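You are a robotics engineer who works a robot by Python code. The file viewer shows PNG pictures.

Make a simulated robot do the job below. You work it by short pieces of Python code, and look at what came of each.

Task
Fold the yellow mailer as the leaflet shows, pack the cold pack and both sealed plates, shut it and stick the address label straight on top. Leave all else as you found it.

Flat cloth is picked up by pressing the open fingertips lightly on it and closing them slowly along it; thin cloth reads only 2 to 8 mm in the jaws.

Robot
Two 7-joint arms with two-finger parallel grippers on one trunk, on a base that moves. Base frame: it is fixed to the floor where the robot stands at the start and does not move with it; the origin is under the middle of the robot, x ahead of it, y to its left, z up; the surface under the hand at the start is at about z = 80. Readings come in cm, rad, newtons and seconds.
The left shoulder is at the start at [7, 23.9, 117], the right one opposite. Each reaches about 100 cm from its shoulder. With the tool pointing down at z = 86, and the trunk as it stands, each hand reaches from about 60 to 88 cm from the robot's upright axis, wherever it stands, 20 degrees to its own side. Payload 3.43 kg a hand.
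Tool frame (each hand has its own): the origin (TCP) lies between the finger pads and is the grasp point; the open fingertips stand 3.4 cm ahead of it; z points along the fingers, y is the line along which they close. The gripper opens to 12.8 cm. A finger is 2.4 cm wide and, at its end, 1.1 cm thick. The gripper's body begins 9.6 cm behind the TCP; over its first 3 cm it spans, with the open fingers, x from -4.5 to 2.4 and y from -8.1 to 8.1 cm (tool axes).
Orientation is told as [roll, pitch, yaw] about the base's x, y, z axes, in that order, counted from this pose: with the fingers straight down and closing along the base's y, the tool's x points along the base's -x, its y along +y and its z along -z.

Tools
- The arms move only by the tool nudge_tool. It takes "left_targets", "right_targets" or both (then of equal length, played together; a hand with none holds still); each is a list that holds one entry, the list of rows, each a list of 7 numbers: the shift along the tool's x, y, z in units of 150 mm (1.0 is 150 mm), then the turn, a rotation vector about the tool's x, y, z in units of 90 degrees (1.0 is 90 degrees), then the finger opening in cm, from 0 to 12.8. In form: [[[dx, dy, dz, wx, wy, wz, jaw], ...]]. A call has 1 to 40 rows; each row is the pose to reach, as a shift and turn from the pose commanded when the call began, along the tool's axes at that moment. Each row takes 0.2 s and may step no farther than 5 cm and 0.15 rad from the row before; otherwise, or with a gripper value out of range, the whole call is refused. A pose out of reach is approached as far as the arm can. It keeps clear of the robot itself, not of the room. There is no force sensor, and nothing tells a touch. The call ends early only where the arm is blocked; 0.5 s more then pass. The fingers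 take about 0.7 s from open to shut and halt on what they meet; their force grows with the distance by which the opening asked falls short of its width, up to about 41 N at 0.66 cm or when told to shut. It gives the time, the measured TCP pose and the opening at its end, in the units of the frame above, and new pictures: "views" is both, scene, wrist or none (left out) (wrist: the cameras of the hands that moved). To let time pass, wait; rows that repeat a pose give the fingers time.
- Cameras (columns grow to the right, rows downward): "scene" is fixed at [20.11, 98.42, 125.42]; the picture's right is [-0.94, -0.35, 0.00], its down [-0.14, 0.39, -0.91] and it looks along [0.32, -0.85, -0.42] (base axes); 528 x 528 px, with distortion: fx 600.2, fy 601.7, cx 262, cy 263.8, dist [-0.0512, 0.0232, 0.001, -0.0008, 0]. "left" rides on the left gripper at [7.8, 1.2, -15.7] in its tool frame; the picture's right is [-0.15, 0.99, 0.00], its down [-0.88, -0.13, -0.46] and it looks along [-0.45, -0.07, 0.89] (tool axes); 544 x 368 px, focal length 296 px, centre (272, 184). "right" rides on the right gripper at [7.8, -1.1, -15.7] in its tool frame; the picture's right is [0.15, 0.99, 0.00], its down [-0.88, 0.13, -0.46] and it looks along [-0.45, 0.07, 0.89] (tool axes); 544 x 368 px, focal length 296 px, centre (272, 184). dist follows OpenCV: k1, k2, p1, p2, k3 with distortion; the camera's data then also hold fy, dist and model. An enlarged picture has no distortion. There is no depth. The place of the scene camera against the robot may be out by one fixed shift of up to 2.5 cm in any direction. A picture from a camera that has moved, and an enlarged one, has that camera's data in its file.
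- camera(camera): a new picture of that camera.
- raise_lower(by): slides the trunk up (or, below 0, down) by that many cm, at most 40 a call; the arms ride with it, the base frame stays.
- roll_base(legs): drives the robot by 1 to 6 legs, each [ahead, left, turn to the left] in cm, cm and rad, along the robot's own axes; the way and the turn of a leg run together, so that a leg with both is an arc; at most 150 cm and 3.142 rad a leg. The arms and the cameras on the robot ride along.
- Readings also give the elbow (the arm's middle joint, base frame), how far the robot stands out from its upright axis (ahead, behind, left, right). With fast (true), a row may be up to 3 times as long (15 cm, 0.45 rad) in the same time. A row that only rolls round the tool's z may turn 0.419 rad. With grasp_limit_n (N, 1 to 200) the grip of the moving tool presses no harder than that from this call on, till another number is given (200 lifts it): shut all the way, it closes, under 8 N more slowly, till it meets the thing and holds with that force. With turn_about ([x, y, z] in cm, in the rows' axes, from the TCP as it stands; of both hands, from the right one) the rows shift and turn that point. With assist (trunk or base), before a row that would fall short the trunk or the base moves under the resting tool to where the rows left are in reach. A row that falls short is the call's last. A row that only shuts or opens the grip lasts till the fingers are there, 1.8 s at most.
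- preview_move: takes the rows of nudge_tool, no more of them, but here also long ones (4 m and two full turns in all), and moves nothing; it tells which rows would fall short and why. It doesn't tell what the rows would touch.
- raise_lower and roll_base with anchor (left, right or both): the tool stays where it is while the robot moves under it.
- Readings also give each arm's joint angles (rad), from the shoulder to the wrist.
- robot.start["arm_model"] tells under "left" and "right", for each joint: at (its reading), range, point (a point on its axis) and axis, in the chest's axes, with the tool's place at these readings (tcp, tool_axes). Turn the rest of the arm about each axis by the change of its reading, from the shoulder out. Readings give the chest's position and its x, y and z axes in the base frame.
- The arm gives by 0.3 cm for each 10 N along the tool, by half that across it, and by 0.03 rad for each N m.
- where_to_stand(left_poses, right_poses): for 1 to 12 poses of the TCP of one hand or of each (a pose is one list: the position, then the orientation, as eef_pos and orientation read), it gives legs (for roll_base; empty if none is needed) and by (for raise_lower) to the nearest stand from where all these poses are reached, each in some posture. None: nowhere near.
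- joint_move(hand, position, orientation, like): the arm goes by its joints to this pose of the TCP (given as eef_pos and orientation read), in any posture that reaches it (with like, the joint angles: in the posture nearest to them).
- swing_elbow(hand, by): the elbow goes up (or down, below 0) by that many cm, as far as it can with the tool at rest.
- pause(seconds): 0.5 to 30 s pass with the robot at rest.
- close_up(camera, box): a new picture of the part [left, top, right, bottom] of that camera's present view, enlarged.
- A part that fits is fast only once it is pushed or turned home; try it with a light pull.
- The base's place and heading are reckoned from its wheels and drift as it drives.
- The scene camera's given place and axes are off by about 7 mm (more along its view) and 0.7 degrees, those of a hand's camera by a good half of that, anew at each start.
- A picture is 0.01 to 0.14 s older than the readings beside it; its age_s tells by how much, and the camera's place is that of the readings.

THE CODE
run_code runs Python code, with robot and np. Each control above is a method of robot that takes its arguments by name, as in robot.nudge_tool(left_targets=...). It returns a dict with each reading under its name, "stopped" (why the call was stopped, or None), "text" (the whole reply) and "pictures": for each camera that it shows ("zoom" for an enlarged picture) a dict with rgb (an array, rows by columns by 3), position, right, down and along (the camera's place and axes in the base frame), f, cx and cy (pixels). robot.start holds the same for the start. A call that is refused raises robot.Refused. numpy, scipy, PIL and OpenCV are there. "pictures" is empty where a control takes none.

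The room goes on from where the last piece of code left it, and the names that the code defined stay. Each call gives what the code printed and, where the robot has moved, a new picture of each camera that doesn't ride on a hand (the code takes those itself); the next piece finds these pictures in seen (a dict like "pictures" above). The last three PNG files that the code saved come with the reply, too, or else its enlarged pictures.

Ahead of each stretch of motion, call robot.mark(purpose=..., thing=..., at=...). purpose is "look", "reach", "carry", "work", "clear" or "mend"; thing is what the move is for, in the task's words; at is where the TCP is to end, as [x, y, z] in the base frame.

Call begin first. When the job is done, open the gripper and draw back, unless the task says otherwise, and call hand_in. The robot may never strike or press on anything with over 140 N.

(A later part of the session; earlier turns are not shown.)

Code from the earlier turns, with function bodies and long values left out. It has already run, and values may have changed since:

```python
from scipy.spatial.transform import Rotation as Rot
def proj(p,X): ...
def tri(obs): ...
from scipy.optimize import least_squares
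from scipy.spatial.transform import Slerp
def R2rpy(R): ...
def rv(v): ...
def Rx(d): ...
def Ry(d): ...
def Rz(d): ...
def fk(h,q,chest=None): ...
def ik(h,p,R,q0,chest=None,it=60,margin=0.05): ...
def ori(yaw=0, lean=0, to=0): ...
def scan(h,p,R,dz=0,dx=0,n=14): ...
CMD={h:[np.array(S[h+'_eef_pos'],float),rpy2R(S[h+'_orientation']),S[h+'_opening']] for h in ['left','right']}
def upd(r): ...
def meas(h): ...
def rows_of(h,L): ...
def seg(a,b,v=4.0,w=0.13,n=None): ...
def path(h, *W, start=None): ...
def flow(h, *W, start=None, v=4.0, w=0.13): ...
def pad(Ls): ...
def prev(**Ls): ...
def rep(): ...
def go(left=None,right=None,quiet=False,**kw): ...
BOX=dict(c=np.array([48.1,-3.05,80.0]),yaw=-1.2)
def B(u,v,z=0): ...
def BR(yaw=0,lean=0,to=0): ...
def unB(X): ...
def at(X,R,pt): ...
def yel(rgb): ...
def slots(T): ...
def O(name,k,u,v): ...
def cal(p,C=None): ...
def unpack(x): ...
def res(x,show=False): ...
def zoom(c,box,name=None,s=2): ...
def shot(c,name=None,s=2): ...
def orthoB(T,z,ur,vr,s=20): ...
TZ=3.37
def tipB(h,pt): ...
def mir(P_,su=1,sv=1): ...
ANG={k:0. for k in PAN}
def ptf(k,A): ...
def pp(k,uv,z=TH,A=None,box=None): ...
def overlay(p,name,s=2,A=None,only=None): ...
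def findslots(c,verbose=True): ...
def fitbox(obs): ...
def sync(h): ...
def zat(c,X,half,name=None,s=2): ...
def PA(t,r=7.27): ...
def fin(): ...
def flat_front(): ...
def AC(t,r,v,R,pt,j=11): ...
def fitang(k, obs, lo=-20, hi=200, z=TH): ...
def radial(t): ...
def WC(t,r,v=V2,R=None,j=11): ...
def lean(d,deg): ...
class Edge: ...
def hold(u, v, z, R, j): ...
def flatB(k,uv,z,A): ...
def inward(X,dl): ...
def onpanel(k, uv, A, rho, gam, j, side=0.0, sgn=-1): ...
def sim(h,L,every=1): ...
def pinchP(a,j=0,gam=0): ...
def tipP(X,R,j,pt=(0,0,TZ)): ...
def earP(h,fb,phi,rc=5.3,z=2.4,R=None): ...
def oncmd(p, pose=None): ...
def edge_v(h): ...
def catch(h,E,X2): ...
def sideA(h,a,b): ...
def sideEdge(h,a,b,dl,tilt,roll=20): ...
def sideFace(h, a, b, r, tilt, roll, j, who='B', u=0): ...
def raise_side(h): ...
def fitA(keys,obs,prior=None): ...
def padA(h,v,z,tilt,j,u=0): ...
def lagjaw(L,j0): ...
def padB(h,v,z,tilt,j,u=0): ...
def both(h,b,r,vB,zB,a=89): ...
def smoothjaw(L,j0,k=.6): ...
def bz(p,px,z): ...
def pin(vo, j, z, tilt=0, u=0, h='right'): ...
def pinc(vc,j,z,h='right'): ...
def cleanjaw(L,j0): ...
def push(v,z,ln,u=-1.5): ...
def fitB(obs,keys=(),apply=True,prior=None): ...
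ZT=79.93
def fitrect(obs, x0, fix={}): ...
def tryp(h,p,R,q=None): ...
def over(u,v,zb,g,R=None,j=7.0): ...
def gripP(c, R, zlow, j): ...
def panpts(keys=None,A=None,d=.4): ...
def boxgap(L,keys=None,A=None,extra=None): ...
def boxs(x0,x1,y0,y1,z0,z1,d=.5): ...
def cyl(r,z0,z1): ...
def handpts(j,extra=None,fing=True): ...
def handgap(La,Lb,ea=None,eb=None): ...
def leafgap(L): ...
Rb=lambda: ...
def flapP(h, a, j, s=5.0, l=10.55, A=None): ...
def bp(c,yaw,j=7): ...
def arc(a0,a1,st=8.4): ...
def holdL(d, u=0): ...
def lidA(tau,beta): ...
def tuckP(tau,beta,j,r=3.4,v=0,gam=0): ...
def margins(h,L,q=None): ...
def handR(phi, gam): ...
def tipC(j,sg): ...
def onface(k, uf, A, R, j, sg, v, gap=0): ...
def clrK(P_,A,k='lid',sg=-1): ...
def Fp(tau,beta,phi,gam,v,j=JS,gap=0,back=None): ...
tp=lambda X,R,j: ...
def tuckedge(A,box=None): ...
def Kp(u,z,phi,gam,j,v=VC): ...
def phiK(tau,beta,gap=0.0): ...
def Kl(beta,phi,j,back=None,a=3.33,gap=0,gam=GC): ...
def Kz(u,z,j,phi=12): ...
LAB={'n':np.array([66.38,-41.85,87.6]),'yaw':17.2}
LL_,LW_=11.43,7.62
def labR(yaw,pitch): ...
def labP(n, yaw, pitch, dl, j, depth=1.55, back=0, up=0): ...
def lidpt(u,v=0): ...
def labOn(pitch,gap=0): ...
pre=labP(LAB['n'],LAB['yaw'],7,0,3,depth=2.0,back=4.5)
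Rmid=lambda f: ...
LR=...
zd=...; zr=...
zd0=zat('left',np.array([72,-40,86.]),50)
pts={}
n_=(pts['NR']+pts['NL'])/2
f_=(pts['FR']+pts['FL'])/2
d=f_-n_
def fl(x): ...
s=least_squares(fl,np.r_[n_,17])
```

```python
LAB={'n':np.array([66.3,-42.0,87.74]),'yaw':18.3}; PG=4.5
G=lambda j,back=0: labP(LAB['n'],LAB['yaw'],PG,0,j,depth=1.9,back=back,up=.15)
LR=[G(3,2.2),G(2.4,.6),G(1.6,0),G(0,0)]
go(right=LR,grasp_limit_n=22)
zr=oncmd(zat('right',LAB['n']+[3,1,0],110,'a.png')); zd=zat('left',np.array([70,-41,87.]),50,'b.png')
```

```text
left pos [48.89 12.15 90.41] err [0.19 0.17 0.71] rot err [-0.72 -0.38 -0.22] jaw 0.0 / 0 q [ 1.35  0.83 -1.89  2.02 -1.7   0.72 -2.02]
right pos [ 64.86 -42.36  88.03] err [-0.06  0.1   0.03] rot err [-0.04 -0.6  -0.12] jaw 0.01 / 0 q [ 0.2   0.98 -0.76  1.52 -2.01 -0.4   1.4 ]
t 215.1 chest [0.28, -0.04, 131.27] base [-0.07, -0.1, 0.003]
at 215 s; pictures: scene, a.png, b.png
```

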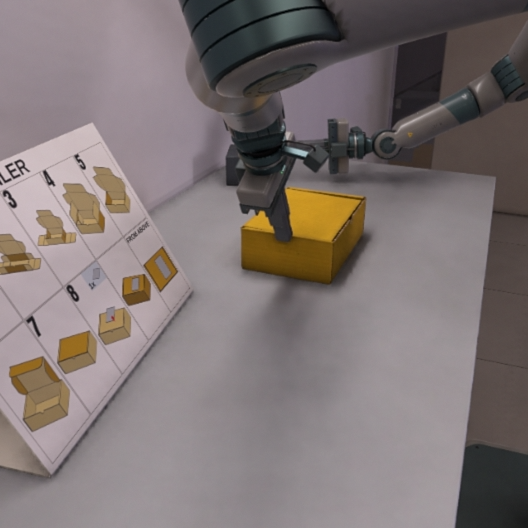

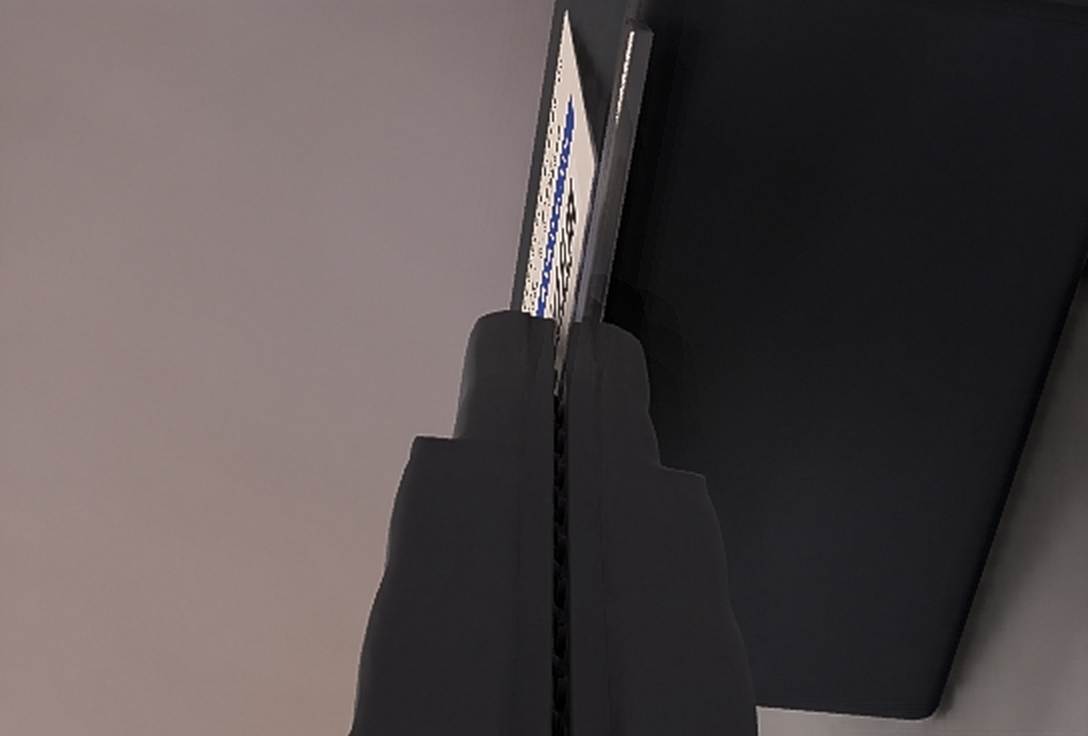

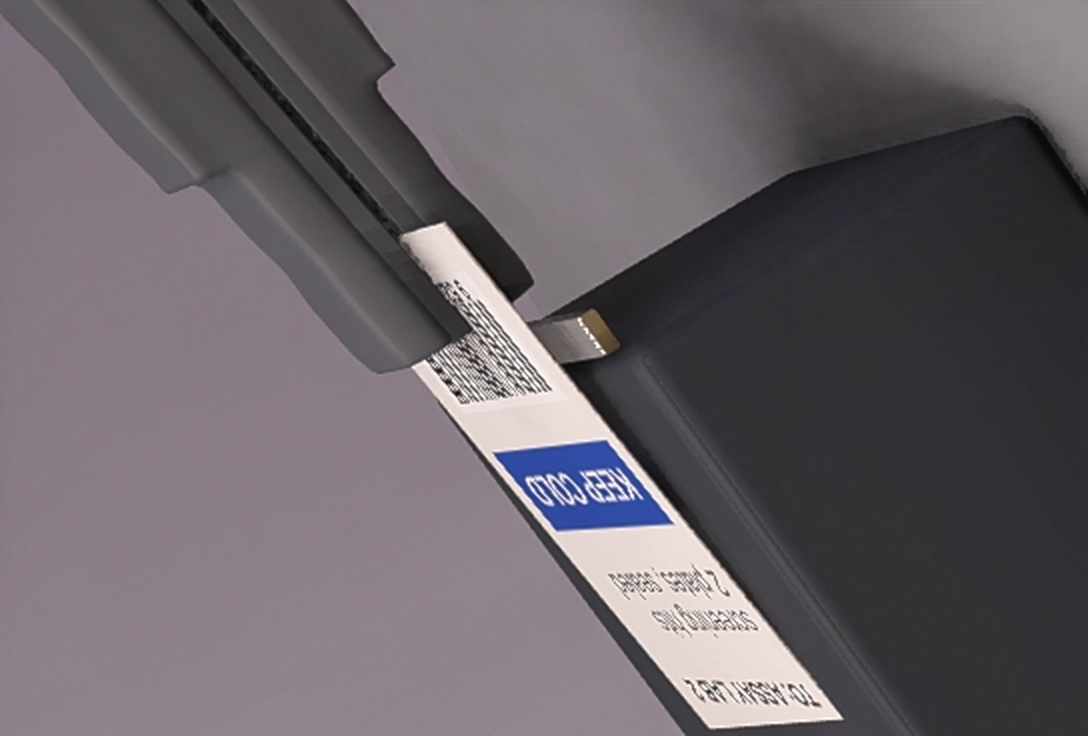

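```python
p,R,j=CMD['right']; ax=R[:,2]
LR=[(p+[0,0,.7]-.2*ax,R,0),(p+[0,0,2]-1.0*ax,R,0),(p+[0,.5,3.6]-3*ax,R,0)]
robot.mark(purpose='carry',thing='address label',at=labP(labOn(10),BOX['yaw'],10,0,0,depth=1.9)[0].tolist())
go(right=LR)
tipX=CMD['right'][0]+CMD['right'][1]@[0,0,7]
zr=oncmd(zat('right',tipX,110,'a.png')); zd=zat('left',tipX,50,'b.png')
```

```text
left pos [48.89 12.15 90.41] err [0.19 0.17 0.71] rot err [-0.72 -0.38 -0.22] jaw 0.0 / 0 q [ 1.35  0.83 -1.89  2.02 -1.7   0.72 -2.02]
right pos [ 62.03 -42.88  91.79] err [-0.05  0.02 -0.05] rot err [-0.37  0.2  -0.01] jaw 0.01 / 0 q [ 0.07  1.06 -0.62  1.69 -1.85 -0.34  1.25]
t 216.2 chest [0.25, -0.07, 131.26] base [-0.07, -0.1, 0.003]
at 216 s; pictures: scene, a.png, b.png
```

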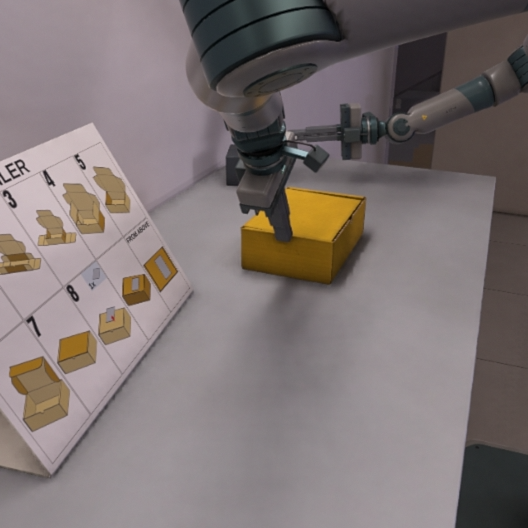

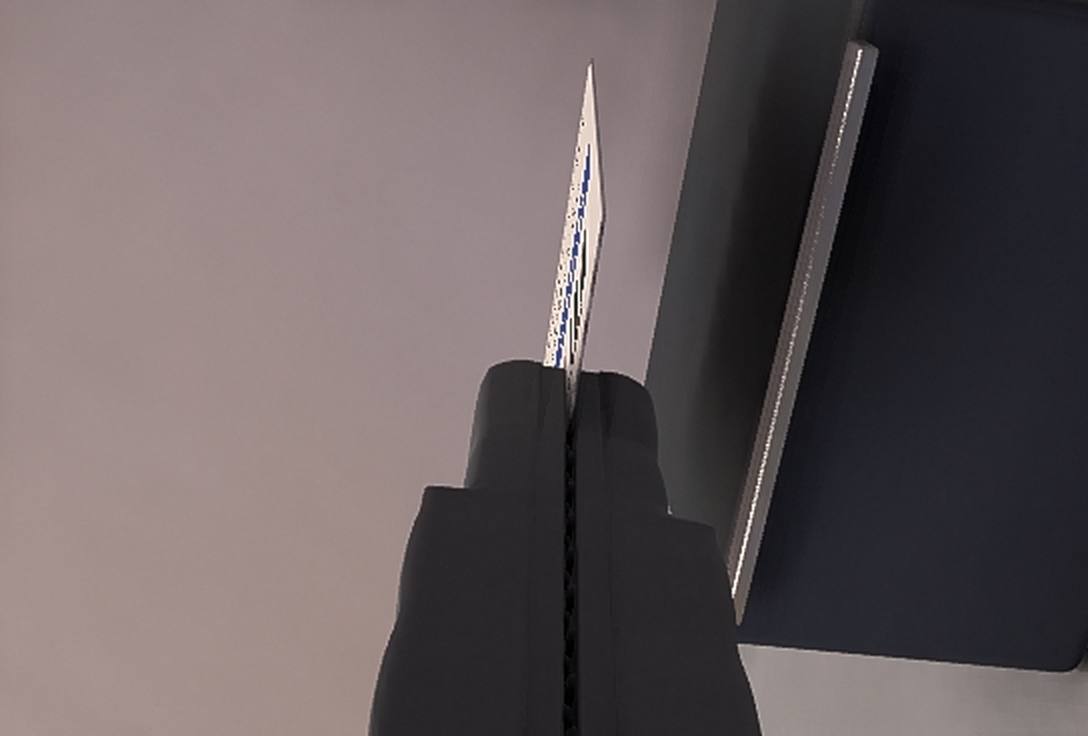

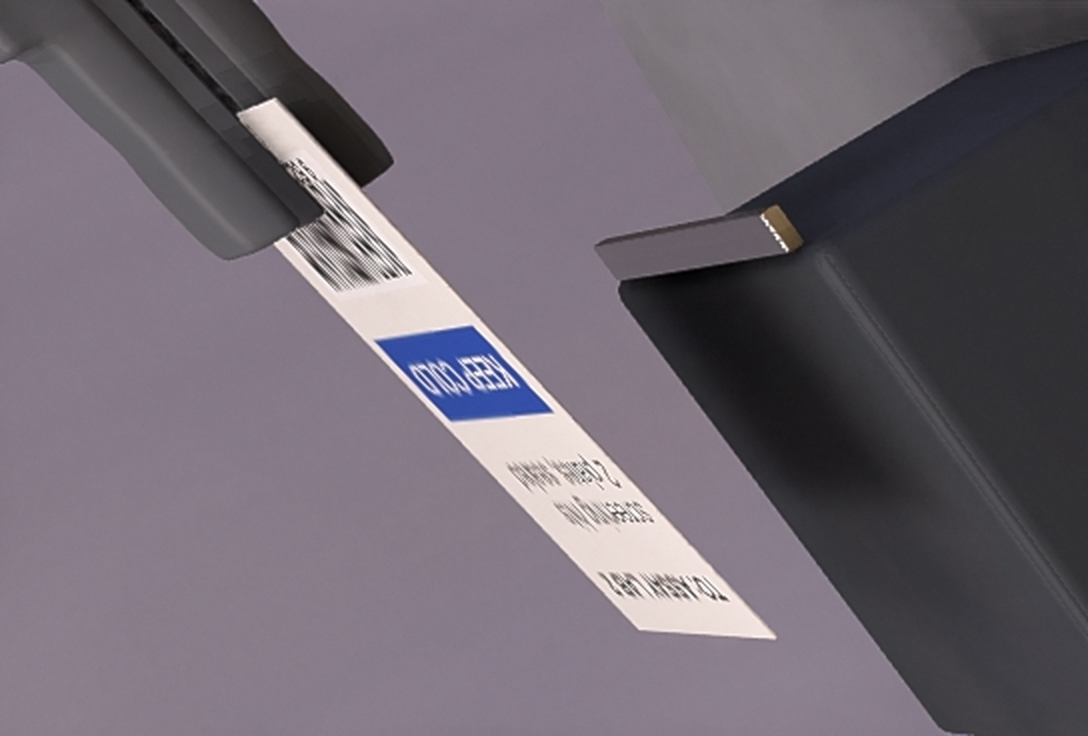

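```python
ANG.update(tuck=86)
PP=10
hovP=labP(labOn(PP,1.0),BOX['yaw'],PP,0,0,depth=1.9)
Rmid=lambda f: Slerp([0,1],Rot.from_matrix([CMD['right'][1],hovP[1]]))(f).as_matrix()
LBP=boxs(-3.8,3.8,-.02,.02,TZ-1.9,TZ+9.55)
LR=flow('right',(np.array([55,-36,93.5]),Rmid(.3),0),(np.array([45.5,-20,93.3]),Rmid(.7),0),(hovP[0]+[0.2,-4,1.6],hovP[1],0),hovP,v=3.5)
print(len(LR),boxgap(LR,extra=LBP),margins('right',LR),min(handgap([holdL(0)],LR,None,LBP)))
if prev(right=LR) and min(boxgap(LR,extra=LBP))>.8:
    go(right=LR)
    pl=shot('left','a.png'); zl=zat('left',B(.5,0,8.5),135,'b.png'); zs=zat('scene',B(-2,0,8),70,'c.png')
```

```text
14 [23.2, 20.7, 18.0, 15.2, 12.4, 9.6, 6.9, 4.7, 3.7, 3.4, 3.2, 3.0, 2.5, 1.1] (array([0.95, 0.59, 1.57, 0.2 , 1.26, 0.91, 2.08]), np.float64(0.001), array([-0.19,  0.19, -1.  ,  2.1 , -1.27, -1.09, -0.41])) 7.8
preview 14 every row is in reach
left pos [48.89 12.17 90.4 ] err [0.19 0.19 0.7 ] rot err [-0.84 -0.38 -0.17] jaw 0.0 / 0 q [ 1.35  0.83 -1.89  2.02 -1.7   0.71 -2.03]
right pos [42.01 -1.49 90.68] err [ 0.02  0.14 -0.2 ] rot err [-0.17  0.25  0.12] jaw 0.01 / 0.0 q [-0.18  0.19 -1.    2.1  -1.28 -1.1  -0.41]
t 220.0 chest [0.21, 0.15, 131.38] base [-0.07, -0.1, 0.003]
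at 220 s; pictures: scene, a.png, b.png, c.png
```

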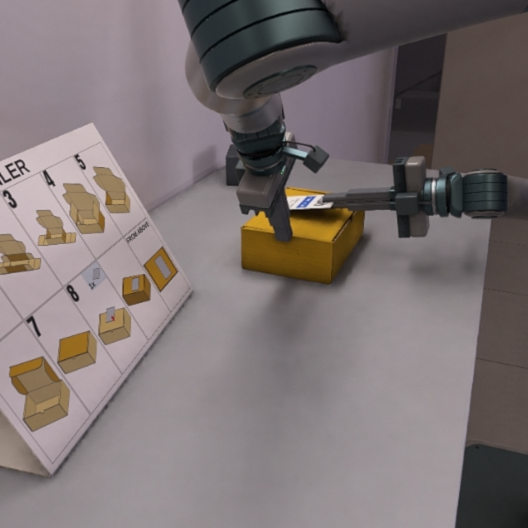

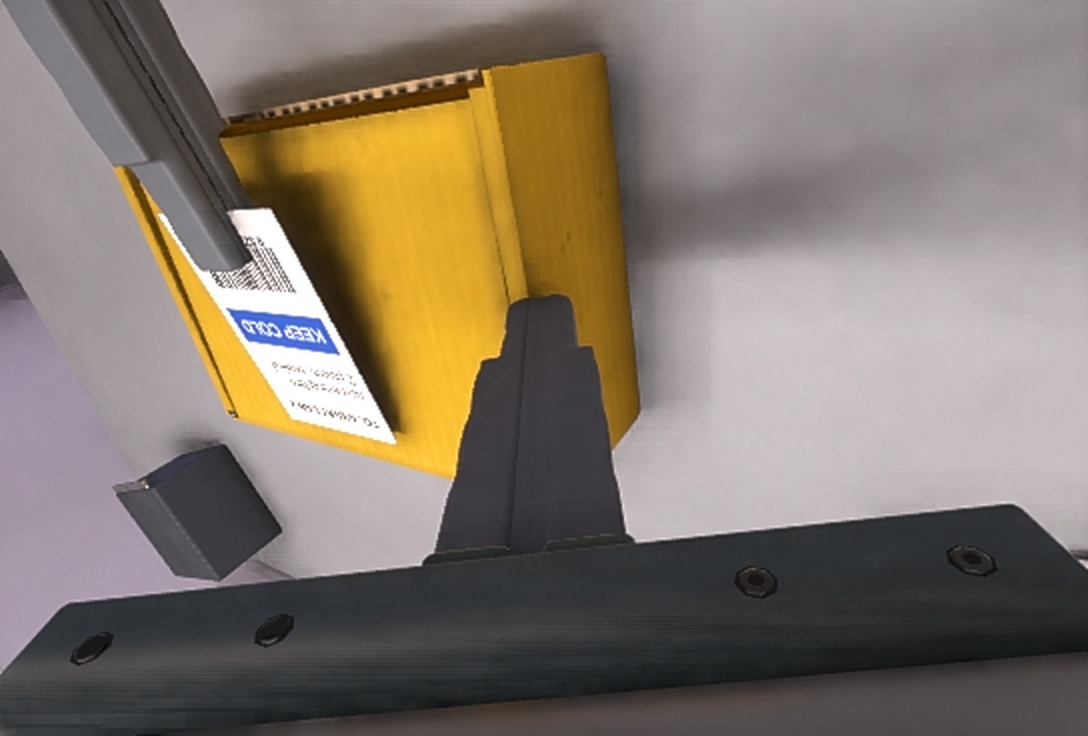

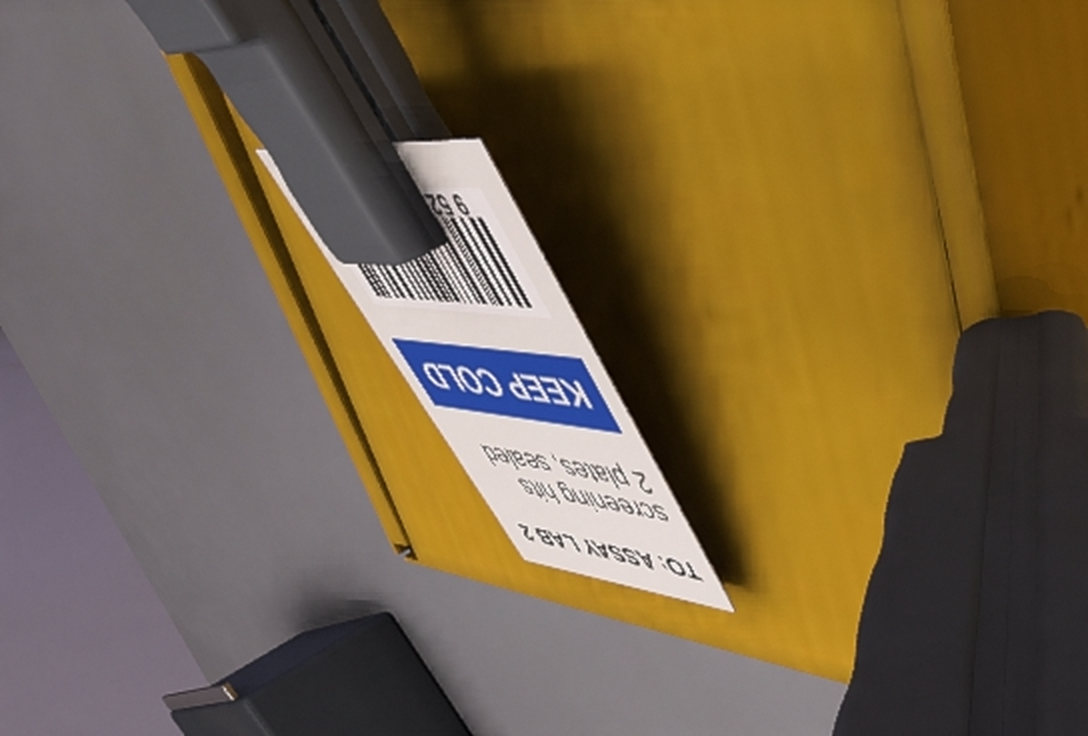

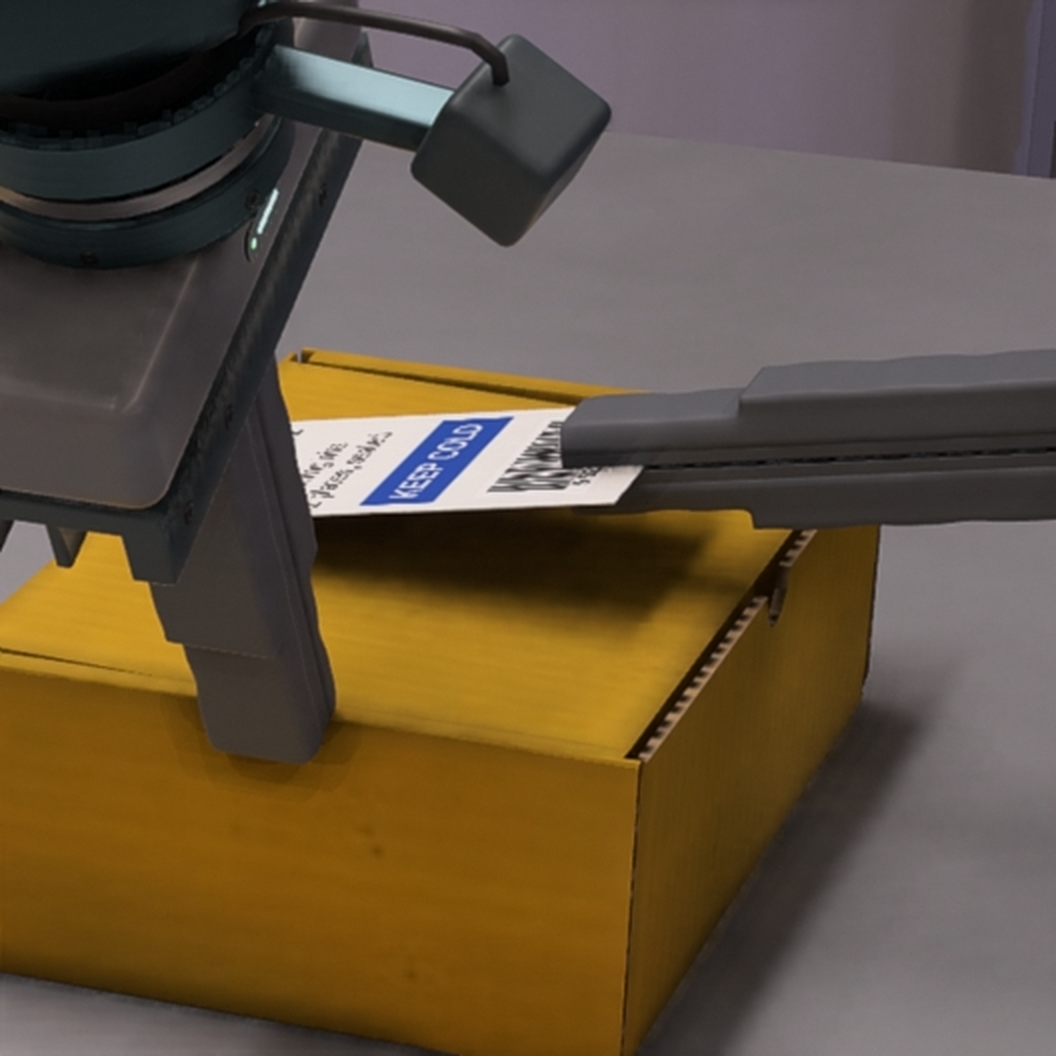

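```python
def fitlab(obs,x0):
    def T(x,c): return B(*(x[:3]+Rz(x[3])@rv(np.array([0,1.,0])*np.radians(x[4]))@rv(np.array([1.,0,0])*np.radians(x[5]))@[c[0]*LL_/2,c[1]*LW_/2,0]))
    f=lambda x: np.ravel([(proj(p,T(x,c))*2-px)/2/p['f']*np.linalg.norm(p['position']-T(x,c)) for p,c,px in obs])
    s=least_squares(f,x0); print('u v z yaw pitch roll',s.x.round(2),s.fun.round(2)); print([unB(T(s.x,c)).round(2) for c in[(1,1),(1,-1),(-1,1),(-1,-1)]]); return s.x
xl=fitlab([(zl,(-1,1),(481,138)),(zl,(-1,-1),(256,150)),(zl,(1,1),(735,612)),(zl,(1,-1),(524,561)),(zs,(-1,1),(616,504))],[.5,0,9.7,0,10,0])
print(unB(lidpt(6.2)),unB(lidpt(-5.2)))
overlay(zl,'a.png',only=['lid','sL','sR','pL'])
```

```text
u v z yaw pitch roll [ 0.54 -0.02  9.54  0.07  9.75 -0.53] [ 0.  0. -0.  0. -0. -0.  0.  0.  0. -0.]
[array([6.16, 3.8 , 8.54]), array([ 6.19, -3.82,  8.61]), array([-5.1 ,  3.78, 10.47]), array([-5.08, -3.84, 10.54])]
[6.2  0.   7.71] [-5.2  -0.    7.33]
at 220 s; pictures: a.png
```

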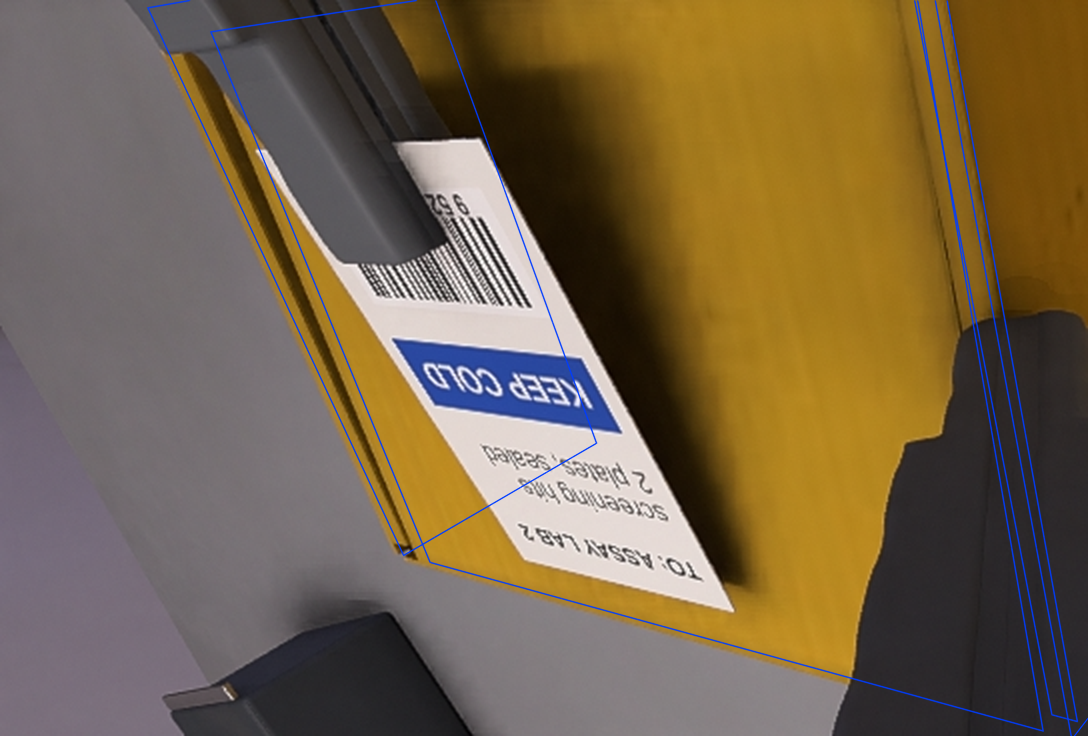

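```python
RP=BR(0,6,90)
LL=[holdL(.4)]+flow('left',tp((1,10.5,10.2),BR(0,25,90),0),tp((4.2,3.5,10.2),BR(0,12,90),0),tp((5.5,0.2,9.0),RP,0),start=holdL(.4),v=3)
LP=lambda gap,j=0,back=0,up=0: labP(labOn(PP,gap),BOX['yaw'],PP,0,j,depth=1.9,back=back,up=up)
LR=[LP(1.0)]*(len(LL)-3)+[LP(.6),LP(.3),LP(.16)]
print(len(LL),handgap(LL,LR,None,LBP),boxgap(LL))
robot.mark(purpose='work',thing='address label',at=tp((5.5,0,7.8),RP,0)[0].tolist())
if prev(left=LL,right=LR):
    go(left=LL,right=LR)
    pl=oncmd(shot('left','a.png')); zr=oncmd(zat('right',B(3,0,8.3),100,'b.png')); zs=zat('scene',B(1,0,8),60,'c.png')
```

```text
7 [7.7, 6.2, 4.3, 2.2, 1.4, 1.3, 0.7] [0.5, 1.8, 2.4, 2.4, 2.4, 2.2, 1.3]
preview 7 every row is in reach
left pos [53.83 -1.24 92.29] err [-0.16  0.04  0.01] rot err [-0.48 -0.33 -0.23] jaw 0.0 / 0.0 q [ 1.5   0.28 -1.9   1.77 -1.71  1.13 -1.64]
right pos [41.96 -1.73 89.97] err [-0.03 -0.1  -0.07] rot err [-0.23  0.19 -0.05] jaw 0.01 / 0 q [-0.19  0.19 -1.    2.09 -1.29 -1.1  -0.39]
t 222.8 chest [0.39, -0.02, 131.02] base [-0.07, -0.1, 0.003]
at 223 s; pictures: scene, a.png, b.png, c.png
```

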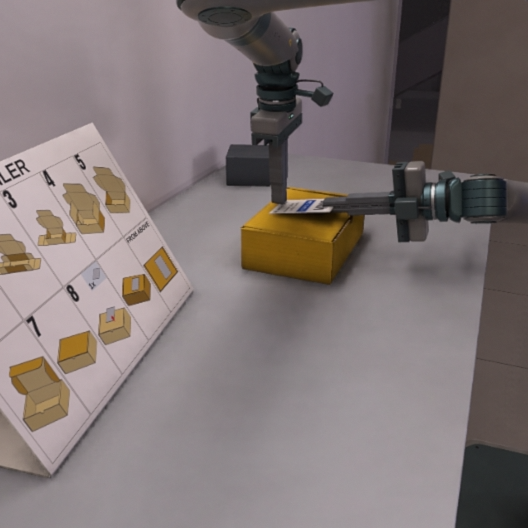

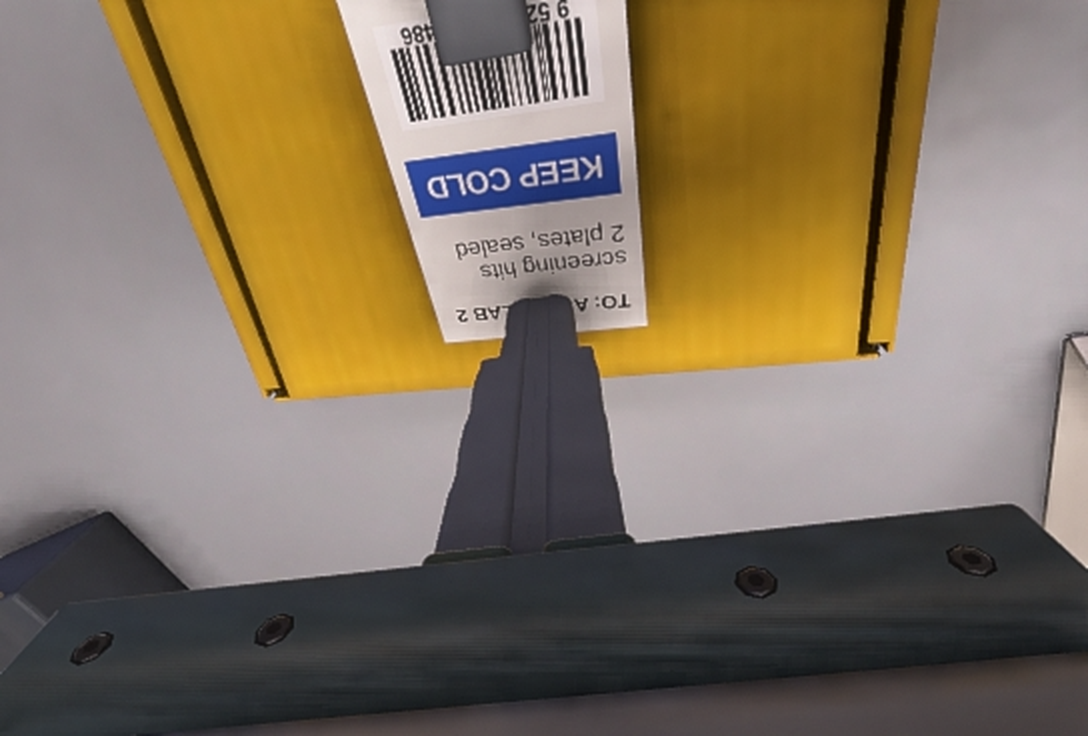

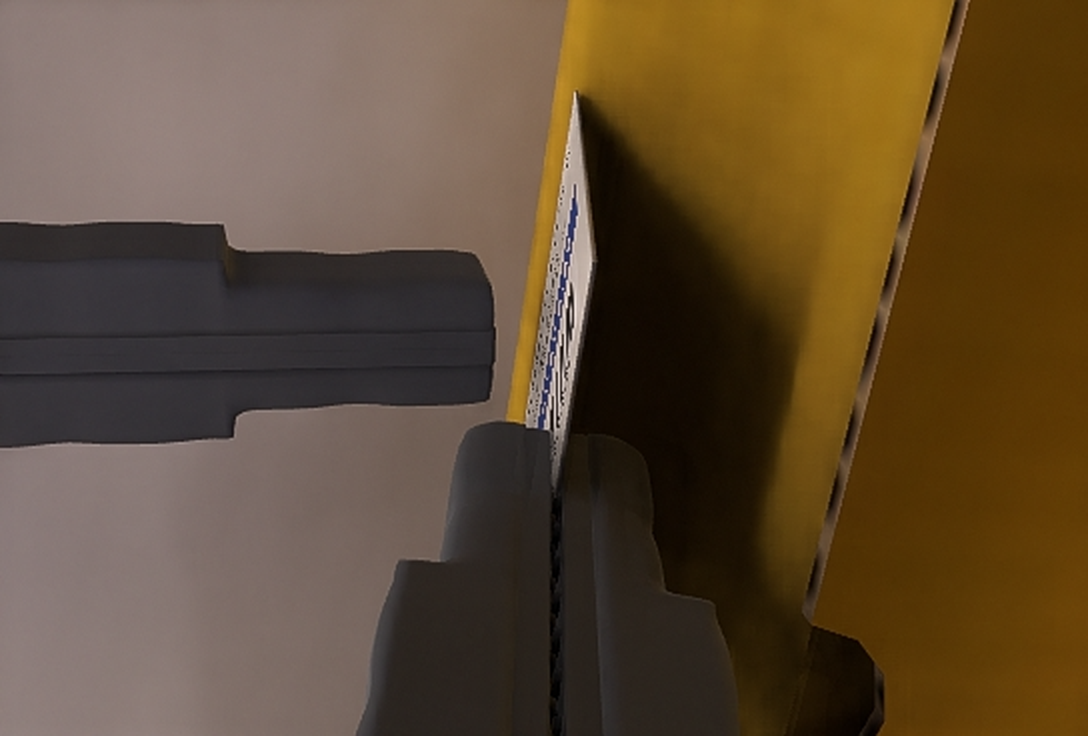

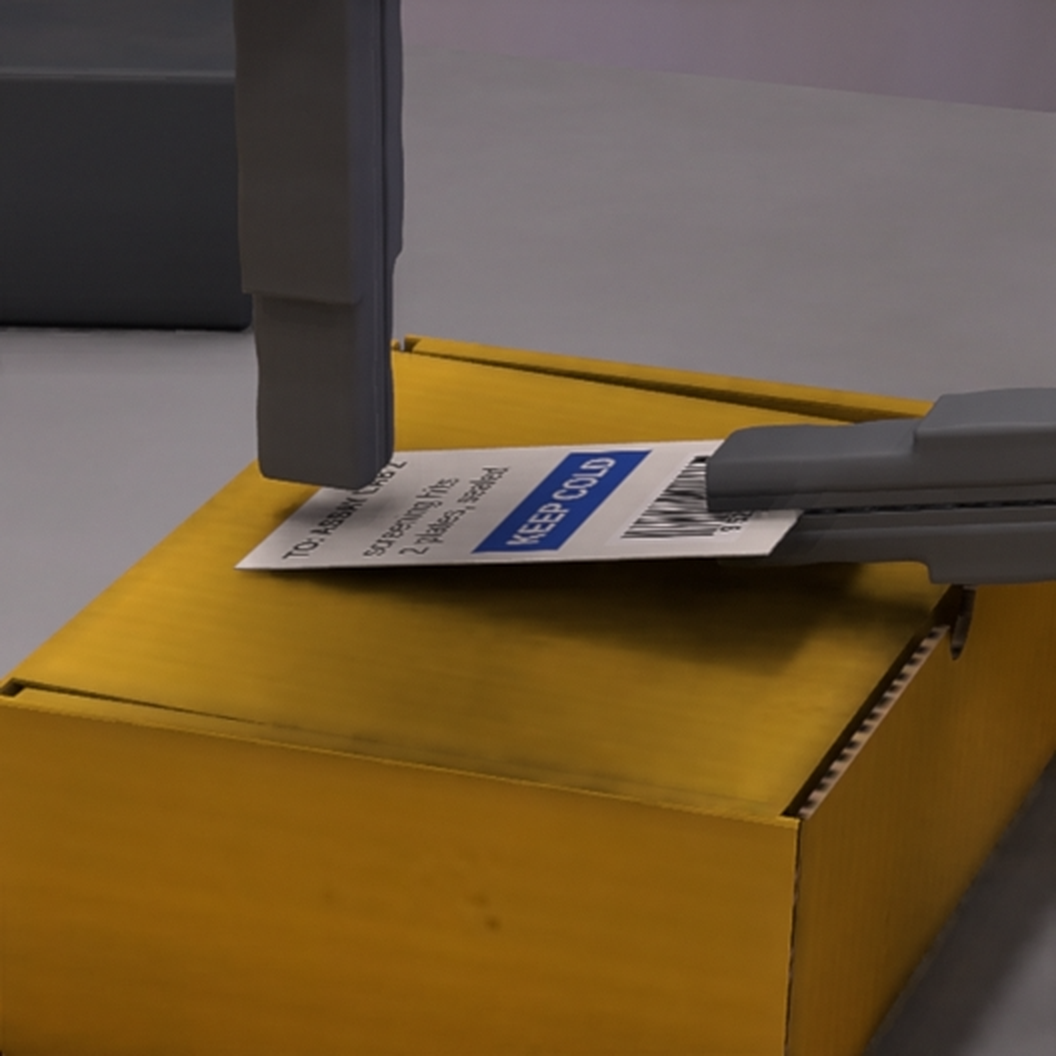

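```python
RP=BR(0,2,90)
LL=[tp((5.6,0,8.3),RP,0),tp((5.6,0,7.9),RP,0),tp((5.6,0,7.85),RP,0),tp((5.6,0,7.8),RP,0),tp((5.6,0,7.75),RP,0),tp((5.6,0,7.65),RP,0),tp((5.6,0,7.5),RP,0),tp((5.6,0,7.35),RP,0)]
LR=[LP(.16),LP(.16),LP(.16),LP(.16,1.0,0.2,.35),LP(.16,1.0,1.2,.25),LP(.16,1.0,2.4,.1),LP(.16,1.0,4,0),LP(.16,1.0,5.5,0)]
print(boxgap(LR,['front','lid']))
if prev(left=LL,right=LR):
    go(left=LL,right=LR)
    pl=shot('left','a.png'); zr=oncmd(zat('right',B(0,0,7.6),100,'b.png')); zs=zat('scene',B(1,0,8),60,'c.png')
```

```text
[0.8, 0.8, 0.8, 0.6, 0.7, 1.2, 1.1, 1.6]
preview 8 every row is in reach
left pos [54.15 -1.66 91.1 ] err [0.07 0.05 0.45] rot err [ 0.04 -0.63 -0.23] jaw 0.0 / 0 q [ 1.5   0.22 -1.93  1.72 -1.71  1.18 -1.63]
right pos [36.6  -1.65 90.85] err [ 0.02 -0.11 -0.15] rot err [-0.11  0.07  0.18] jaw 0.97 / 1.0 q [-0.28  0.21 -1.07  2.14 -1.4  -1.12 -0.36]
t 224.9 chest [0.2, -0.04, 131.23] base [-0.07, -0.1, 0.003]
at 225 s; pictures: scene, a.png, b.png, c.png
```

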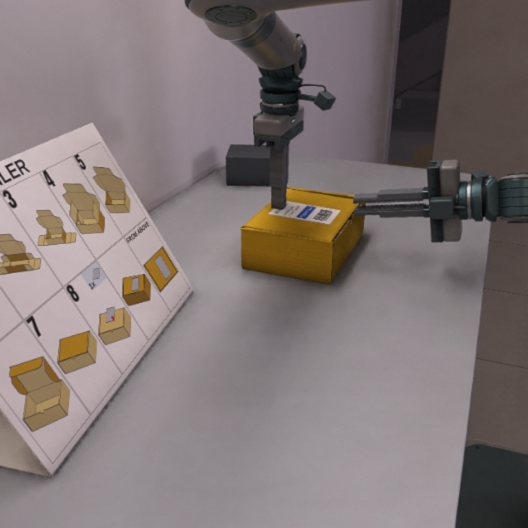

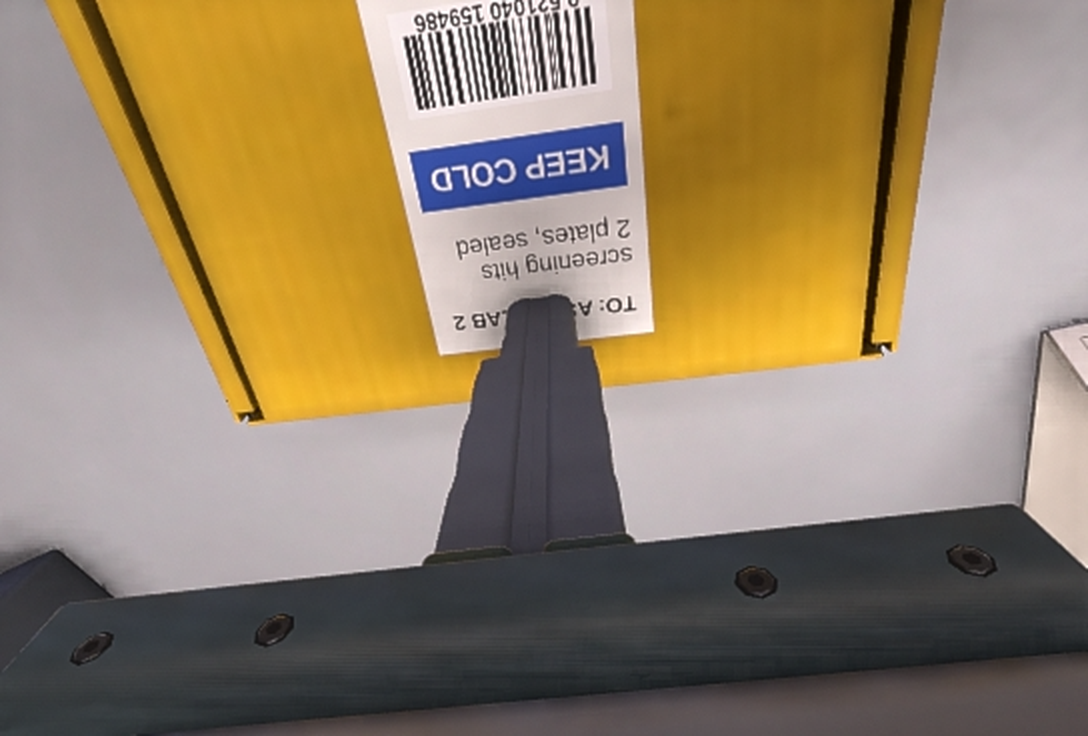

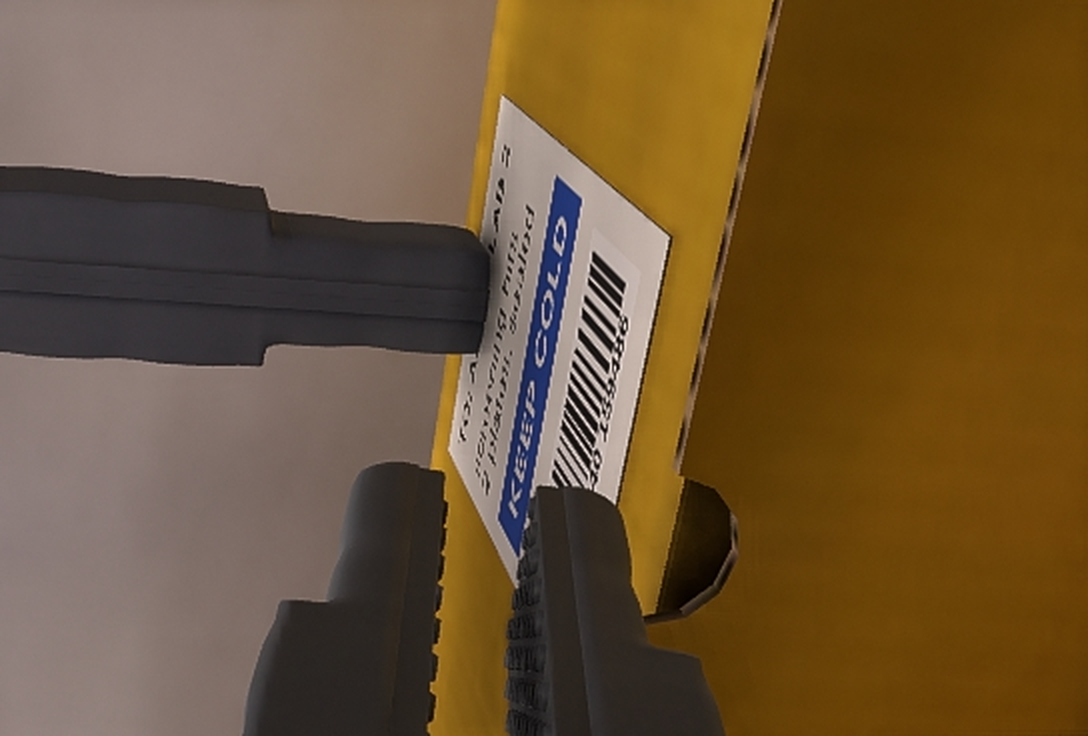

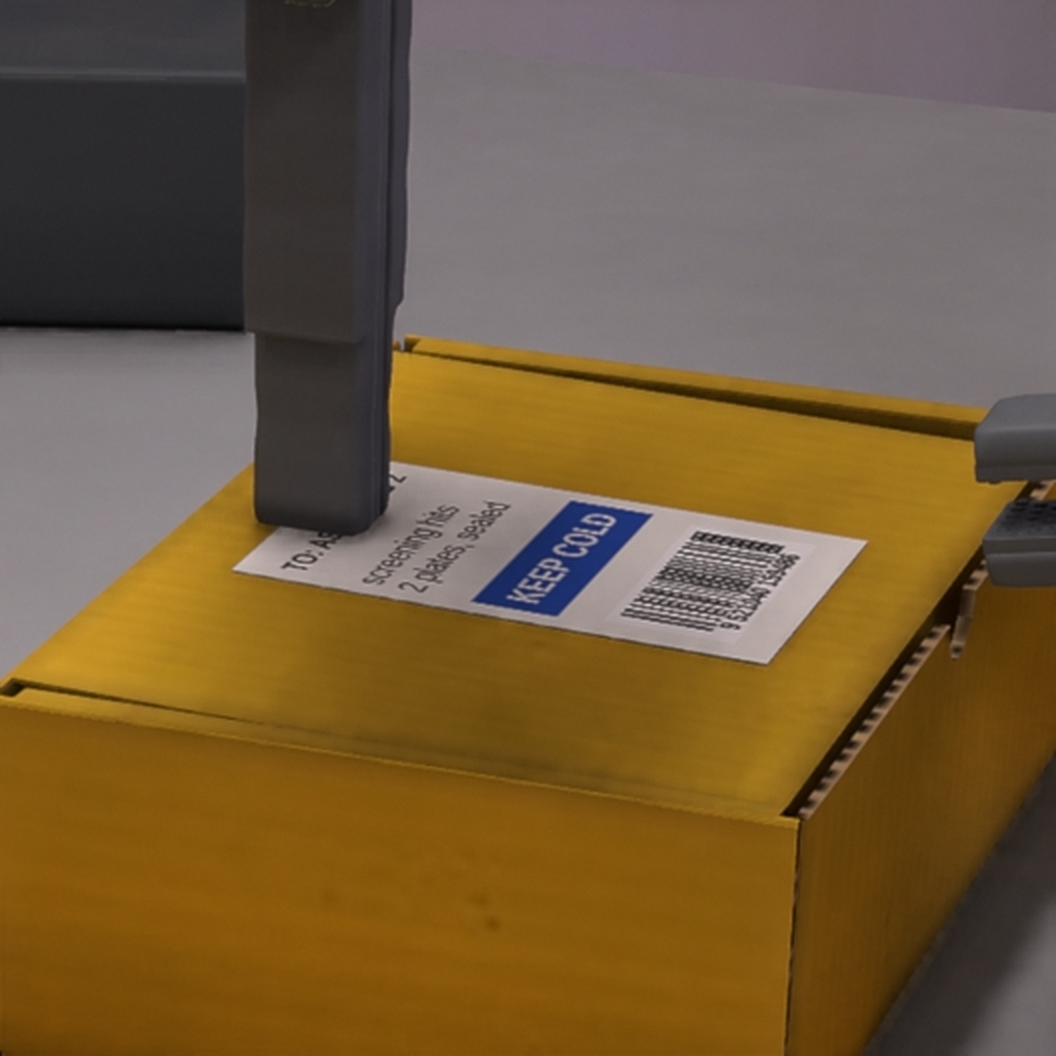

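```python
RP=BR(0,0,0); zl_=lambda u: unB(lidpt(u))[2]+.08
pr_=lambda u,d,j=0: tp((u,0,zl_(u)+d),RP,j)
LL=[pr_(5.5,.6),pr_(3,1.1),pr_(.6,.8),pr_(.5,0),pr_(.5,-.65),pr_(.5,-.65),pr_(.5,-.65),pr_(.4,.6),pr_(-1.7,1.1),pr_(-3.6,.8),pr_(-3.7,0),pr_(-3.7,-.6),pr_(-3.7,-.6)]
p,R,j=CMD['right']; Rend=labP(np.zeros(3),5,35,0,8)[1]
LR=flow('right',(p+[0,-4,2.0],R,1),(np.array([40,-18,97]),Slerp([0,1],Rot.from_matrix([R,Rend]))(.5).as_matrix(),4),(np.array([45,-34,100]),Rend,9),v=3.2)
print(len(LL),len(LR),min(handgap(LL,LR)),boxgap(LR),margins('right',LR))
if prev(left=LL,right=LR):
    robot.mark(purpose='work',thing='address label',at=LL[-1][0].tolist())
    go(left=LL,right=LR)
    zs=zat('scene',B(1,0,8),60,'a.png'); pl=shot('left','b.png')
```

```text
13 11 6.5 [2.9, 3.7, 4.2, 4.6, 5.1, 6.6, 8.9, 11.5, 14.2, 17.1, 20.0] (array([0.85, 0.67, 1.17, 0.02, 1.51, 0.62, 2.41]), np.float64(0.187), array([ 0.65,  1.42, -1.39,  2.49, -0.17, -1.  ,  0.  ]))
preview 13 right hand would fall short: row 5, 6, 7, 8, 9, 10, 11, 12, 13 (row 5: joint 4 at its end (1 is at the shoulder); short by 2.3 cm and 0.035 rad; the last pose is in reach with the trunk moved by 5.0 cm; with assist the robot looks for a place from which the rows are in reach)
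at 225 s; pictures: scene
```

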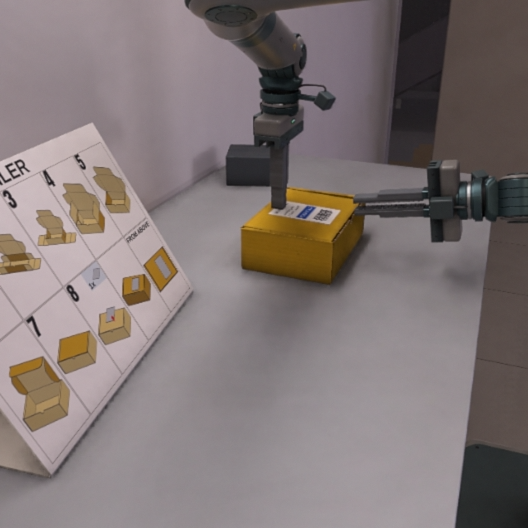

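```python
Rend=labP(np.zeros(3),5,12,0,8)[1]
LR=flow('right',(p+[0,-4,1.6],R,1),(np.array([39,-18,93.3]),Slerp([0,1],Rot.from_matrix([R,Rend]))(.5).as_matrix(),4),(np.array([43,-33,94]),Rend,9),v=3.2)
print(len(LL),len(LR),min(handgap(LL,LR)),boxgap(LR),margins('right',LR))
if prev(left=LL,right=LR):
    robot.mark(purpose='work',thing='address label',at=LL[-1][0].tolist())
    go(left=LL,right=LR)
    zs=zat('scene',B(1,0,8),60,'a.png'); pl=shot('left','b.png')
```

```text
13 11 8.2 [2.7, 2.9, 2.7, 2.3, 2.3, 4.2, 6.8, 9.5, 12.3, 15.1, 17.9] (array([0.78, 0.67, 1.53, 0.11, 1.51, 0.88, 2.61]), np.float64(0.0), array([-0.37,  1.09, -0.63,  2.34, -1.02, -0.89,  0.17]))
preview 13 every row is in reach
left pos [44.73 -1.81 90.85] err [-0.05 -0.14  0.69] rot err [-0.19 -0.74 -0.12] jaw 0.0 / 0 q [ 1.5   0.2  -1.98  1.97 -1.83  1.22 -1.32]
right pos [ 42.97 -32.78  93.84] err [-0.03  0.22 -0.16] rot err [-0.02  0.19 -0.  ] jaw 9.01 / 9.0 q [-0.37  1.08 -0.64  2.35 -1.02 -0.9   0.16]
t 228.6 chest [0.15, -0.22, 131.51] base [-0.07, -0.1, 0.003]
at 229 s; pictures: scene, a.png, b.png
```

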